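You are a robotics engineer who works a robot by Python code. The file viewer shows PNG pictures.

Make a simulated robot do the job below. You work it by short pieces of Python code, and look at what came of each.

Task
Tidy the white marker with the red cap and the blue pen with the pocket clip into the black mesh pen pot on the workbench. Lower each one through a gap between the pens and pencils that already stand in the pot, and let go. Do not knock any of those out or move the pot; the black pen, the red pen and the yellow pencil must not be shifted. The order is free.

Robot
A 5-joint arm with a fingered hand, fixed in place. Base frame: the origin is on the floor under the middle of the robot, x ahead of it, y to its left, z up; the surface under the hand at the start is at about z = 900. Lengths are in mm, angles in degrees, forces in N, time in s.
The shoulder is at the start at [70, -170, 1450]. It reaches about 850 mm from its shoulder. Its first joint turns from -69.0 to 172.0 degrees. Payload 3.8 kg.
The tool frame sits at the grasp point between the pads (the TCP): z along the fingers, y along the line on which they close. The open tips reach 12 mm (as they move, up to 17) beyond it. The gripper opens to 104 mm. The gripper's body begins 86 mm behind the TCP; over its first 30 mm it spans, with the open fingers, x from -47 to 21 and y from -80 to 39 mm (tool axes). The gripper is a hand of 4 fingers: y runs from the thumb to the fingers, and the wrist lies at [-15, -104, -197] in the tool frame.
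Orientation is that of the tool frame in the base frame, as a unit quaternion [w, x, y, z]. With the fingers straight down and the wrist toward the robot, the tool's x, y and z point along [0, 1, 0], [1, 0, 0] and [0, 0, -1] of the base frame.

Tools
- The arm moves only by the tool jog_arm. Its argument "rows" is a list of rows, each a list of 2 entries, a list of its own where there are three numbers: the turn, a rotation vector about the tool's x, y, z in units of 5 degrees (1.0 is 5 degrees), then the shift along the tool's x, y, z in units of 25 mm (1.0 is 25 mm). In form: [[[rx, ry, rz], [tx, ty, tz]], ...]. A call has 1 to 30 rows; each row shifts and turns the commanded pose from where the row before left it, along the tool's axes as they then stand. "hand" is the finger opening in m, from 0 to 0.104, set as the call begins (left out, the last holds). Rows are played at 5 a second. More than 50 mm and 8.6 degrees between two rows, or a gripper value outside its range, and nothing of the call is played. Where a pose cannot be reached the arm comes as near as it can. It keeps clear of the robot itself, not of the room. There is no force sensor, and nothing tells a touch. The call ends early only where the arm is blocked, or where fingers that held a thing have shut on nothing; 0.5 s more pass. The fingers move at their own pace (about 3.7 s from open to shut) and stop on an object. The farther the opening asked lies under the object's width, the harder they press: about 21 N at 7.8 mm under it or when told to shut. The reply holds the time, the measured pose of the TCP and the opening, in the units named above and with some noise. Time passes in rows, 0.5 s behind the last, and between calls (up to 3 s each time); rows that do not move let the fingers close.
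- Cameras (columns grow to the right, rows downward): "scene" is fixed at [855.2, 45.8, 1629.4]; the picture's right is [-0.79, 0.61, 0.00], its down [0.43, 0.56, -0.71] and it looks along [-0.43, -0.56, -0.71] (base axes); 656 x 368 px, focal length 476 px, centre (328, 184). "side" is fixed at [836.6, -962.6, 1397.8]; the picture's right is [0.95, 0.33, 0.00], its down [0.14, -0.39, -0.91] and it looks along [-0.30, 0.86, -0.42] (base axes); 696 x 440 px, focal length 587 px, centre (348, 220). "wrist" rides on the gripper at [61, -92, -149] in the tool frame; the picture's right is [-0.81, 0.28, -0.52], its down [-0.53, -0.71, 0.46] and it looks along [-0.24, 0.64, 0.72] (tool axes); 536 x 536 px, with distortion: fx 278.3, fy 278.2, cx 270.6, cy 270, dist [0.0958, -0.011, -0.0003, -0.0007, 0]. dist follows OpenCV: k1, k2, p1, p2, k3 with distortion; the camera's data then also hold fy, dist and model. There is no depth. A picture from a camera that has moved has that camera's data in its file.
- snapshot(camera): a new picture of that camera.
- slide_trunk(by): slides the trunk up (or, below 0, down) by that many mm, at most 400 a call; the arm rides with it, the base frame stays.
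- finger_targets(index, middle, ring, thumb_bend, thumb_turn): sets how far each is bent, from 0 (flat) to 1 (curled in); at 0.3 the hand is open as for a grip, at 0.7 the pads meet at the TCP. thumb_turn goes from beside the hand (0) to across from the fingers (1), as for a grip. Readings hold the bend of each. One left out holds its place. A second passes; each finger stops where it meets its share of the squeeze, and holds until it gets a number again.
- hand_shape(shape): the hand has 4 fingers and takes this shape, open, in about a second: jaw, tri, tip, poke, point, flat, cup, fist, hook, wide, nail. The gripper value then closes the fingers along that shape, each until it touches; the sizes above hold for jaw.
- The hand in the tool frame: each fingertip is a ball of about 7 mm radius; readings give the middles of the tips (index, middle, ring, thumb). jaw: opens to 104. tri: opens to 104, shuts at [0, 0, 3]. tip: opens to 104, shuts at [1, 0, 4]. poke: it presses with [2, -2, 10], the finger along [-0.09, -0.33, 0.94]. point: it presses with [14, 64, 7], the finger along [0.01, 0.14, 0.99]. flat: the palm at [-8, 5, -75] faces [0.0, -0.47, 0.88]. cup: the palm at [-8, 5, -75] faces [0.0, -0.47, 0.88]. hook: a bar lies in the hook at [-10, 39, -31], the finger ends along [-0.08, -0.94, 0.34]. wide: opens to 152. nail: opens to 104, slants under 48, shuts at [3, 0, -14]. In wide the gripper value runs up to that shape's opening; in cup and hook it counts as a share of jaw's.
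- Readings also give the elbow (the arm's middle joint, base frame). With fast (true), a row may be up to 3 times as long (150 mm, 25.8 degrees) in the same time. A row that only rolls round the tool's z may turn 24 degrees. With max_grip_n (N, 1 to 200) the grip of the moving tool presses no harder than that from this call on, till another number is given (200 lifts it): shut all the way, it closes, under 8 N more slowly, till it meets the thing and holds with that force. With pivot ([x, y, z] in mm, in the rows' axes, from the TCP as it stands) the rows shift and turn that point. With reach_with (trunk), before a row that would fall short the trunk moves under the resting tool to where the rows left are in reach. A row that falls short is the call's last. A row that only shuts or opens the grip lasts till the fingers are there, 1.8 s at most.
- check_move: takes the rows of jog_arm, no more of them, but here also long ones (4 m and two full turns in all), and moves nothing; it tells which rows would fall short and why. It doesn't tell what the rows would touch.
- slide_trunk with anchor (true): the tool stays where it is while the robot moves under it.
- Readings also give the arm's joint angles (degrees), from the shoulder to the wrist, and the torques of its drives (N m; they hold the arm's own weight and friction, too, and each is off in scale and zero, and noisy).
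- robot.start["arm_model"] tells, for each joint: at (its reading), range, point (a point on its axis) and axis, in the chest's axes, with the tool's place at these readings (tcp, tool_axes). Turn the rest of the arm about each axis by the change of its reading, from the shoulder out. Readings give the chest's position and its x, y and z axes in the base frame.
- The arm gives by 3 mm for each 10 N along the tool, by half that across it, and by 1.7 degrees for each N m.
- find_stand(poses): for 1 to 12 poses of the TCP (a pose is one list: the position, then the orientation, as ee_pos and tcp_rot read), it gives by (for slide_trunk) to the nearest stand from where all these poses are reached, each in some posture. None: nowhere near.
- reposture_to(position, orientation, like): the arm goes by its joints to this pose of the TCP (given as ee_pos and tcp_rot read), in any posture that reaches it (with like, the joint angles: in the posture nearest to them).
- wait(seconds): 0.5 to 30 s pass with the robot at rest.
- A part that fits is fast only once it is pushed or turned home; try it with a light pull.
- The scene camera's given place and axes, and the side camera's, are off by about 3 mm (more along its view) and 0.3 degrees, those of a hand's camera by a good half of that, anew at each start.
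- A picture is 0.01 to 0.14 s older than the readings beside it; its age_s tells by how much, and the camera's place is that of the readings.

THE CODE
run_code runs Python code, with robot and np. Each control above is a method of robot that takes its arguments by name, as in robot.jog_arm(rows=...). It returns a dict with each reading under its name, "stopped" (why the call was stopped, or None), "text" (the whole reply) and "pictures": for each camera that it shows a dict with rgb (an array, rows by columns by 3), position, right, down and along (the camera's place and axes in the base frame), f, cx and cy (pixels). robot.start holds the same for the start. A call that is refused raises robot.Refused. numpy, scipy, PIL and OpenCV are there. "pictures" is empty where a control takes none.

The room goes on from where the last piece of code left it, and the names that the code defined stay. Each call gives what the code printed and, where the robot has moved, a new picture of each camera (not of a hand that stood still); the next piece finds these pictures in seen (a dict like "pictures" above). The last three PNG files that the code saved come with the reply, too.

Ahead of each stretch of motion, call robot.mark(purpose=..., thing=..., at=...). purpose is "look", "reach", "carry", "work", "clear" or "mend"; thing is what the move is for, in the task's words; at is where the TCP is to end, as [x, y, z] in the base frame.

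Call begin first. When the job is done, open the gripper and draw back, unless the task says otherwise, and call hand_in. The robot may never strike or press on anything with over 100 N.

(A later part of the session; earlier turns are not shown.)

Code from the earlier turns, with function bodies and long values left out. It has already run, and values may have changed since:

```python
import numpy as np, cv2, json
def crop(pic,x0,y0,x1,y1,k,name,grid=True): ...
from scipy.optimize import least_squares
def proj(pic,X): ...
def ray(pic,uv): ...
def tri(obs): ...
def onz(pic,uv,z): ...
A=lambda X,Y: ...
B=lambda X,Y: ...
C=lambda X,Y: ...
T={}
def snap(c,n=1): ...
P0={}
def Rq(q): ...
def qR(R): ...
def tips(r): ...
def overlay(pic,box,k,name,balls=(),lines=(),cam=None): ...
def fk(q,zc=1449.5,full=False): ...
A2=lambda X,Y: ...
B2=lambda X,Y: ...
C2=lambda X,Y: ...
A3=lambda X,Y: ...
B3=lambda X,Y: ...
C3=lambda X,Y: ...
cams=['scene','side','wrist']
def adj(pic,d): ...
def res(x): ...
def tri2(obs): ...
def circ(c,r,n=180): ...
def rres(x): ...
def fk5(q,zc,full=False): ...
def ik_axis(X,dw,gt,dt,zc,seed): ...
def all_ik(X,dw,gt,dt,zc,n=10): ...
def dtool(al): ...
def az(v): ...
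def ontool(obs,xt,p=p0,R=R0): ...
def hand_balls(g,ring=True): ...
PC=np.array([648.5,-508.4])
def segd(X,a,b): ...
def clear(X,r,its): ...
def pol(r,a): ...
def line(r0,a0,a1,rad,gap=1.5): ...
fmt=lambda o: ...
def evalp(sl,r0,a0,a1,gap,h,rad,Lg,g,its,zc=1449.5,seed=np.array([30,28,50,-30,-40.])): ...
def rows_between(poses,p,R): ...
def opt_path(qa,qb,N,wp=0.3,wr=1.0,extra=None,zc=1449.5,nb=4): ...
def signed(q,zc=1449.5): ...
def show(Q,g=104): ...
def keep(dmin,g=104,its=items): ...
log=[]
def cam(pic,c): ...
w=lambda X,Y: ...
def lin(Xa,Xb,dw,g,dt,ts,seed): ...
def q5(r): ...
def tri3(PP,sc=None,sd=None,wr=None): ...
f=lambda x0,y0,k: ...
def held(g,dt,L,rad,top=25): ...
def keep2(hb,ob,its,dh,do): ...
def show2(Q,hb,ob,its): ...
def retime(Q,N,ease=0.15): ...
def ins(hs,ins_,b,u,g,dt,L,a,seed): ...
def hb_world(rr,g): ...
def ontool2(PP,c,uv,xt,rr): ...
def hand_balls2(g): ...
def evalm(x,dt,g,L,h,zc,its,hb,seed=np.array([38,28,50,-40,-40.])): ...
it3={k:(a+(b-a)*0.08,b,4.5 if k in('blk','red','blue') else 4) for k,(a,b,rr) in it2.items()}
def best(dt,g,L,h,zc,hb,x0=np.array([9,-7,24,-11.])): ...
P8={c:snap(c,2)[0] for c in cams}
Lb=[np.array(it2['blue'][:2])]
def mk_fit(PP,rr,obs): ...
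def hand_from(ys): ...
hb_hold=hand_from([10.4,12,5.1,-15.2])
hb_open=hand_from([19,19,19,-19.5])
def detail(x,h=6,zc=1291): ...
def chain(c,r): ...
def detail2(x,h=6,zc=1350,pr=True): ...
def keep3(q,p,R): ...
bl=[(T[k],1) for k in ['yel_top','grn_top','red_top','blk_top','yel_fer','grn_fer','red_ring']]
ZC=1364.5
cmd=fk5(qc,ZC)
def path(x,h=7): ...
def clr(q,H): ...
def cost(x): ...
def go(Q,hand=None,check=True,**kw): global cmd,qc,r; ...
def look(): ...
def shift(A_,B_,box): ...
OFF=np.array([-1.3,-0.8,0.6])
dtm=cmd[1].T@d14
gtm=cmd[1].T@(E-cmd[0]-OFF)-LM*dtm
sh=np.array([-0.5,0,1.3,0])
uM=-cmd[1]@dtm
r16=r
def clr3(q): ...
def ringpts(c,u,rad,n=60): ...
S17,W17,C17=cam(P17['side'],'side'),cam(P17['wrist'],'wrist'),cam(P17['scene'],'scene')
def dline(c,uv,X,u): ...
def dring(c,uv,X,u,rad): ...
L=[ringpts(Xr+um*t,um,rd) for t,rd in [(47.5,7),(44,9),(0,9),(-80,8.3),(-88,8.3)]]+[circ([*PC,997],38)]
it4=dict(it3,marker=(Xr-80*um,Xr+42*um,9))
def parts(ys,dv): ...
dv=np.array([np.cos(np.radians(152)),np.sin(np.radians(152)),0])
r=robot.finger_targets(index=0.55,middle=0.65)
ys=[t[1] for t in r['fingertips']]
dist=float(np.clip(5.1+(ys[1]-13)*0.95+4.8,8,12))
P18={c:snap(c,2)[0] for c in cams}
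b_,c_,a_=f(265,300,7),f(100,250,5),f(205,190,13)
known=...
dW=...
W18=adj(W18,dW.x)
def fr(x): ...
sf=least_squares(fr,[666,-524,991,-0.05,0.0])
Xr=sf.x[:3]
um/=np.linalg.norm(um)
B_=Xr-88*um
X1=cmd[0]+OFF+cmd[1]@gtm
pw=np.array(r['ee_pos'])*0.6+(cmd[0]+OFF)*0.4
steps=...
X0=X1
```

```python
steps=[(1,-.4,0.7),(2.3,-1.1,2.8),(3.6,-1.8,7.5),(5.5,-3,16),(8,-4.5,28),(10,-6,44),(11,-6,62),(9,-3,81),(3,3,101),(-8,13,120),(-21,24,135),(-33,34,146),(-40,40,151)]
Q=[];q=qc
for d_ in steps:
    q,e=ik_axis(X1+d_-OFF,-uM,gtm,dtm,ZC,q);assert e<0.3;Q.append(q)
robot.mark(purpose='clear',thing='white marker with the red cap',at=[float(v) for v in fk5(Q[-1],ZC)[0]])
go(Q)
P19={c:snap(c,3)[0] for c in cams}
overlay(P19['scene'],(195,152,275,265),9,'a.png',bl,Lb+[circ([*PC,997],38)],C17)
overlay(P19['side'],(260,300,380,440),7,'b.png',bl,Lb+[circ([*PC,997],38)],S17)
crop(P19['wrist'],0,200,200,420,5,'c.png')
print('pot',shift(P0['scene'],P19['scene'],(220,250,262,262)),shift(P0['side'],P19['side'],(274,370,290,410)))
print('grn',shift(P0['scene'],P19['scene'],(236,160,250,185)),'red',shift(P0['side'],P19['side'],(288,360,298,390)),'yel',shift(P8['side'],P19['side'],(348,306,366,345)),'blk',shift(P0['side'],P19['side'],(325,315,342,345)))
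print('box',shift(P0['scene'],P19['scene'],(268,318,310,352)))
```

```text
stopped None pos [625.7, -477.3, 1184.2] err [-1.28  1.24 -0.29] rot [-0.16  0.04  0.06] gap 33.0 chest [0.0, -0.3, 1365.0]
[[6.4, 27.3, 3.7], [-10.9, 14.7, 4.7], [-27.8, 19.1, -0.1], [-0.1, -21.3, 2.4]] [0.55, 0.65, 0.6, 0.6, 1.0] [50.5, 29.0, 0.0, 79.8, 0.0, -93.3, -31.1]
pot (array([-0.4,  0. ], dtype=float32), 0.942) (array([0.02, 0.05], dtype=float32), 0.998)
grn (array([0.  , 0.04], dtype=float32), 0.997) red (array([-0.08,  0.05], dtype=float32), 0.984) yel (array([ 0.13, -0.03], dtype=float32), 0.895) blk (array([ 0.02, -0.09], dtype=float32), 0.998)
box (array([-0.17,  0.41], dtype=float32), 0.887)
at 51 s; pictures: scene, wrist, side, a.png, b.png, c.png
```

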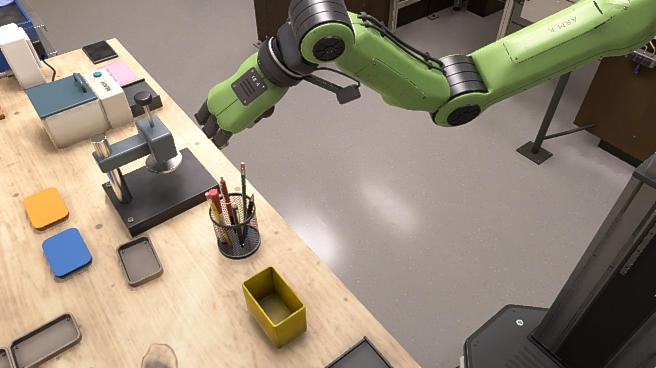

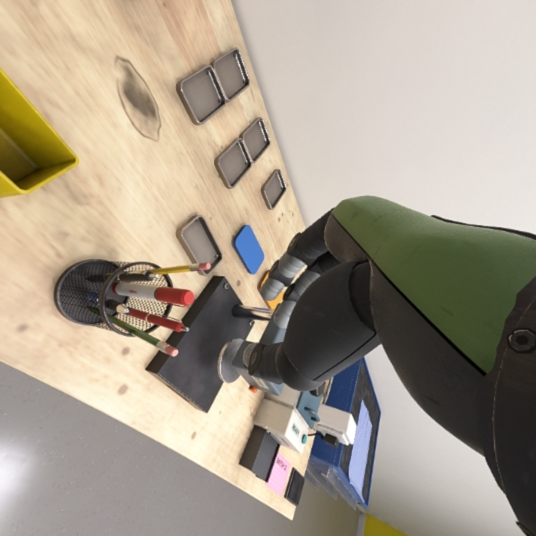

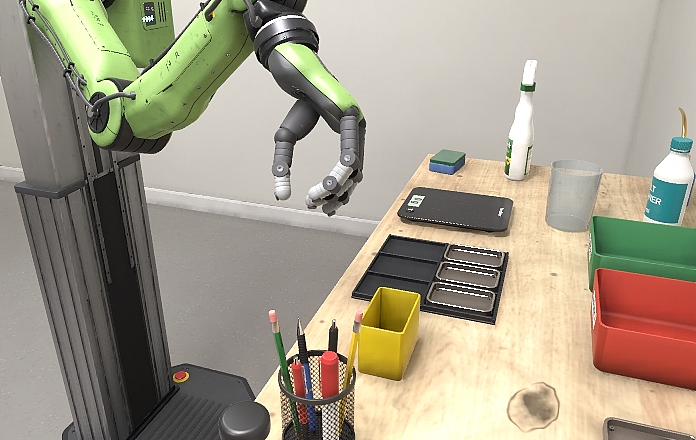

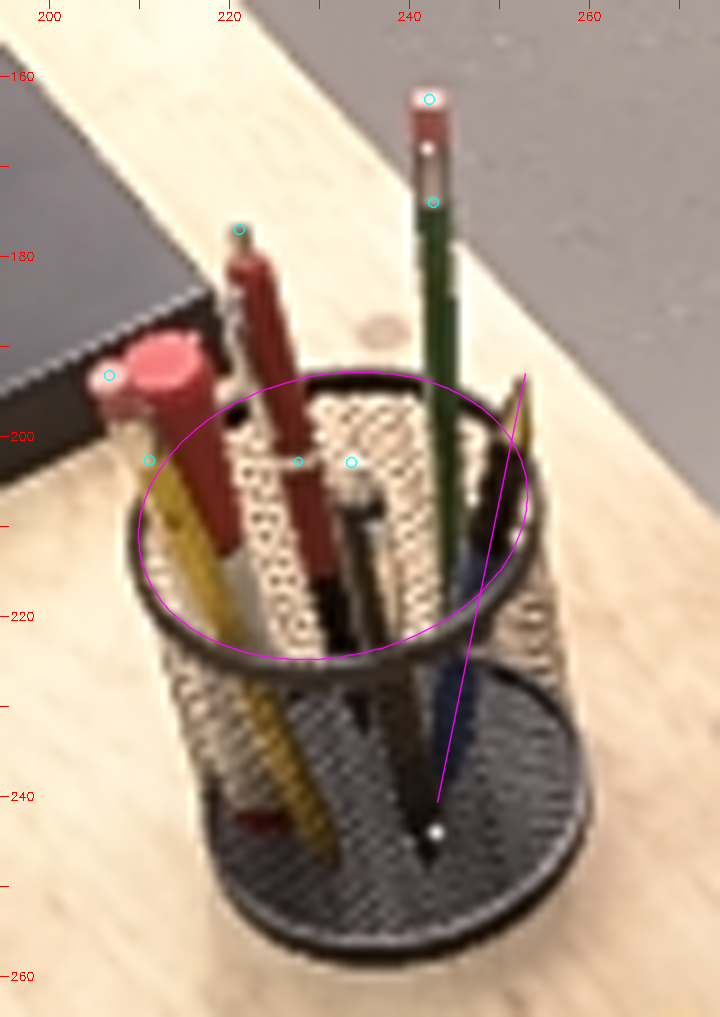

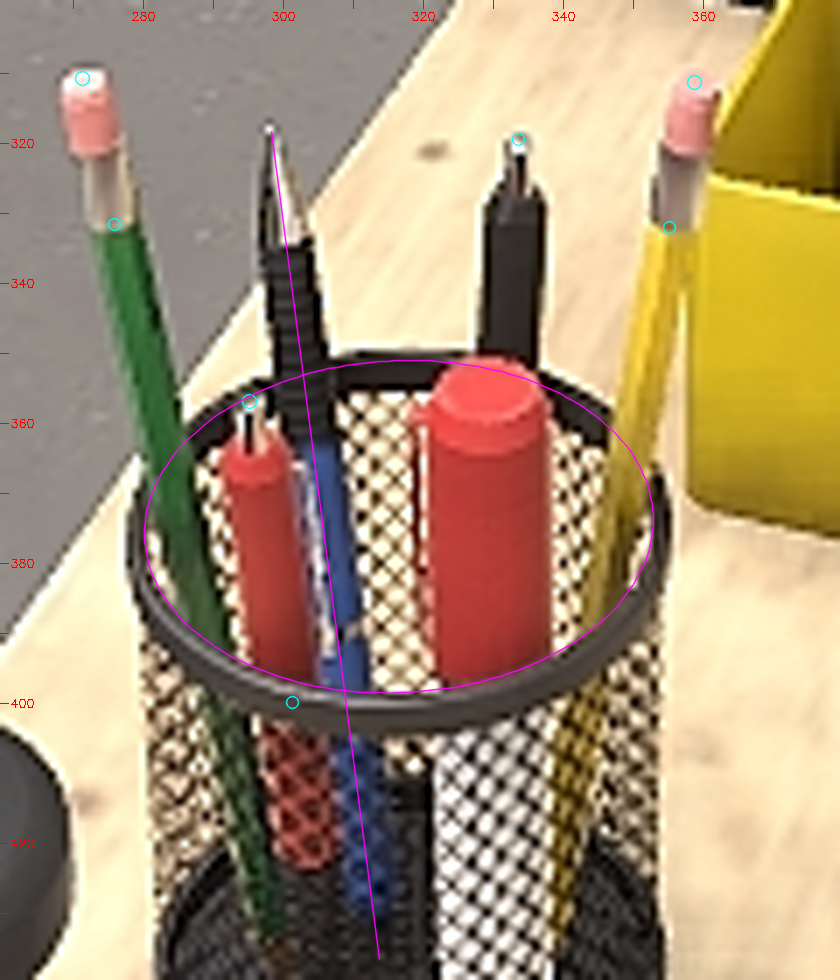

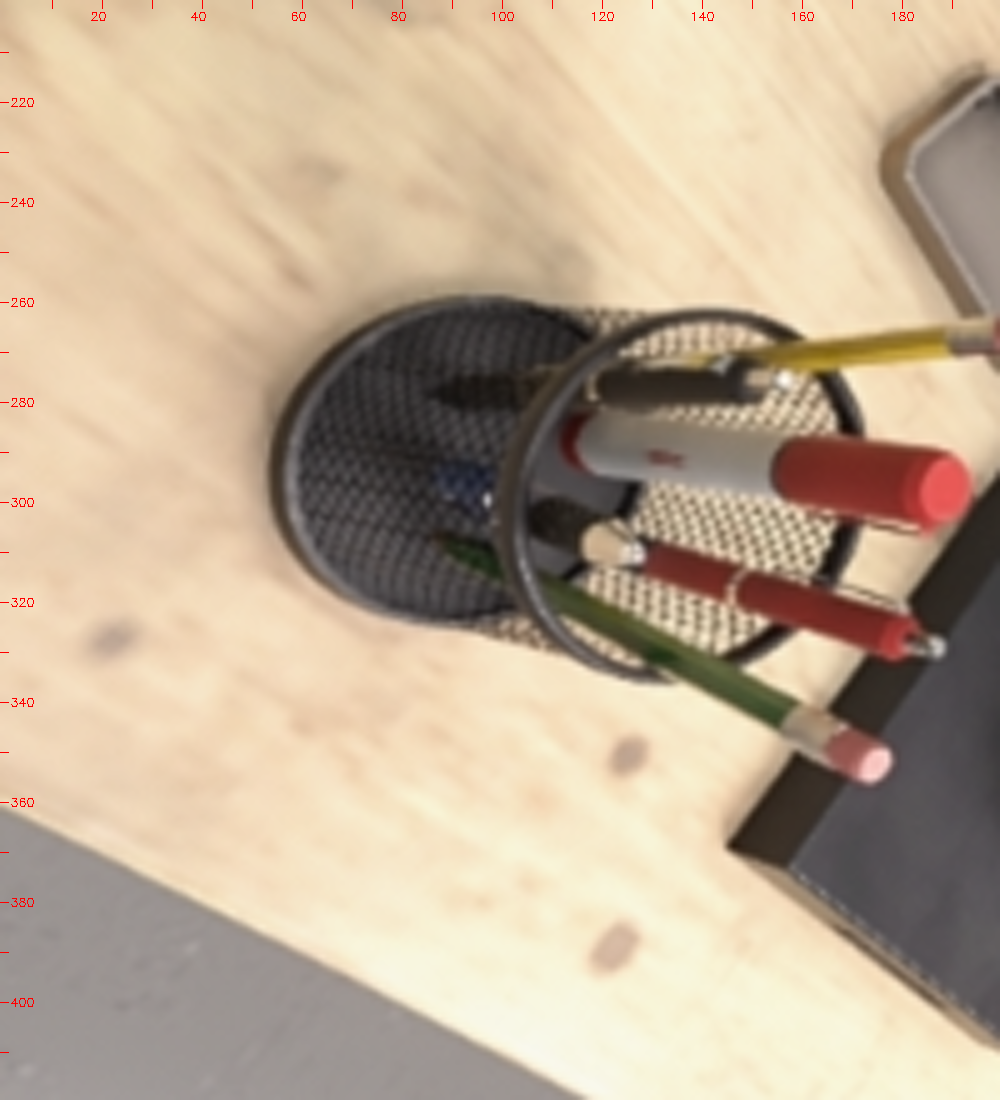

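```python
X2=cmd[0]+OFF+cmd[1]@gtm;Q=[];q=qc
for t_ in [.06,.17,.3,.44,.58,.72,.85,.95,1]:
    q,e=ik_axis(X2+t_*np.array([-65,35,8.])-OFF,-uM,gtm,dtm,ZC,q);assert e<0.3;Q.append(q)
robot.mark(purpose='clear',thing='black mesh pen pot',at=[float(v) for v in fk5(Q[-1],ZC)[0]])
go(Q,hand=0.104)
P20={c:snap(c,2)[0] for c in cams}
overlay(P20['side'],(260,300,380,440),6,'b.png',bl,Lb,S17)
print('marker',shift(P19['side'],P20['side'],(316,346,342,400)),'pen',shift(P19['side'],P20['side'],(292,314,310,350)))
```

```text
stopped None pos [561.4, -442.3, 1194.0] err [-0.98  1.35  1.59] rot [-0.13  0.01  0.11] gap 97.6 chest [-0.1, -0.4, 1365.0]
[[6.1, 56.6, 2.6], [-11.3, 58.1, 3.4], [-26.6, 59.8, 0.4], [-0.7, -60.2, 1.6]] [0.31, 0.31, 0.3, 0.33, 0.97] [42.7, 30.5, 0.0, 99.6, 0.0, -107.6, -25.9]
marker (array([-0.01, -0.01], dtype=float32), 1.0) pen (array([0.01, 0.01], dtype=float32), 1.0)
at 54 s; pictures: scene, wrist, side, b.png
```

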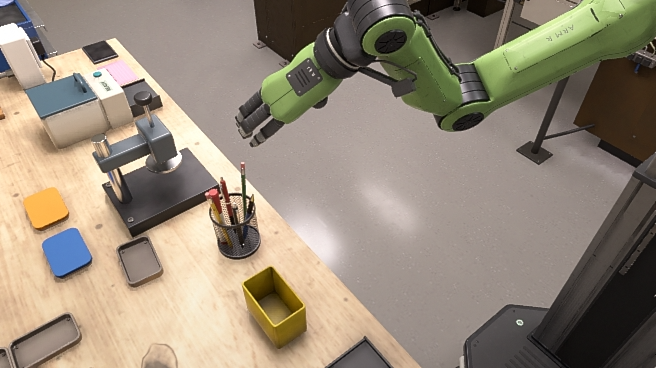

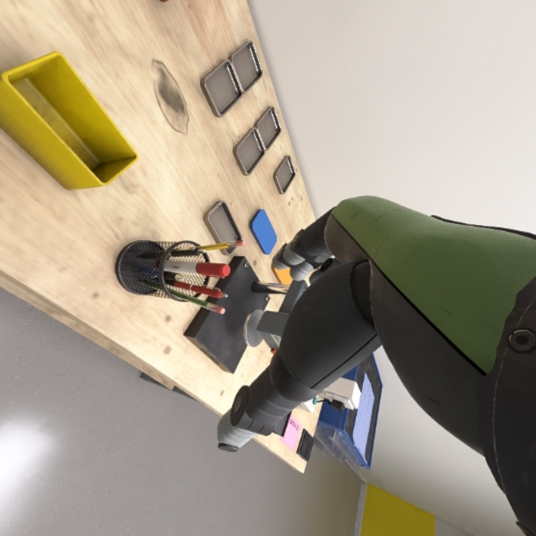

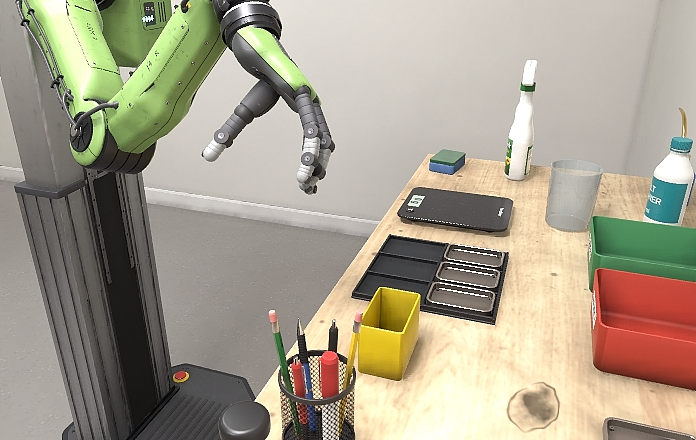

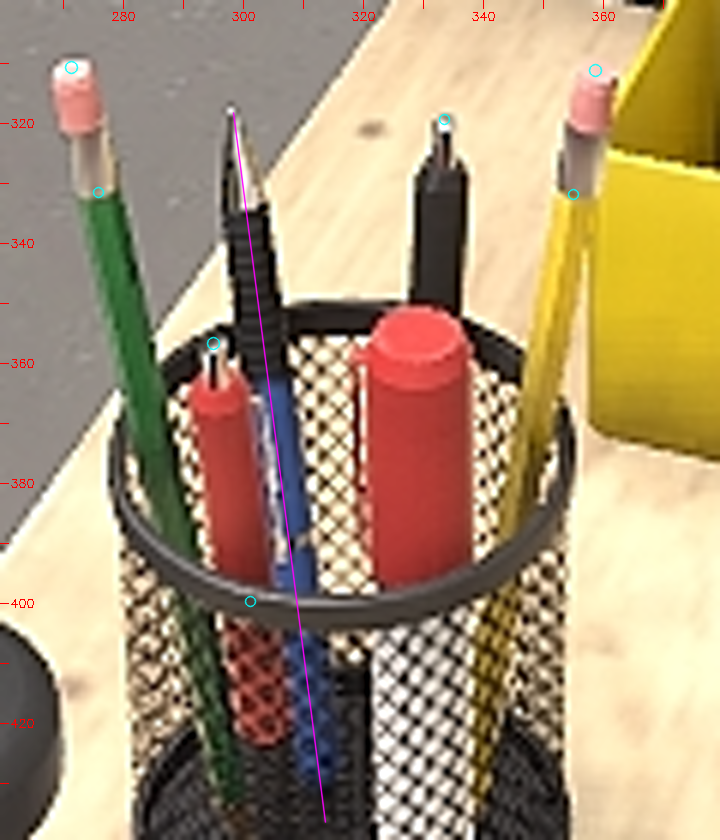

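Request:
hand_in()

```text
Handed in.
```

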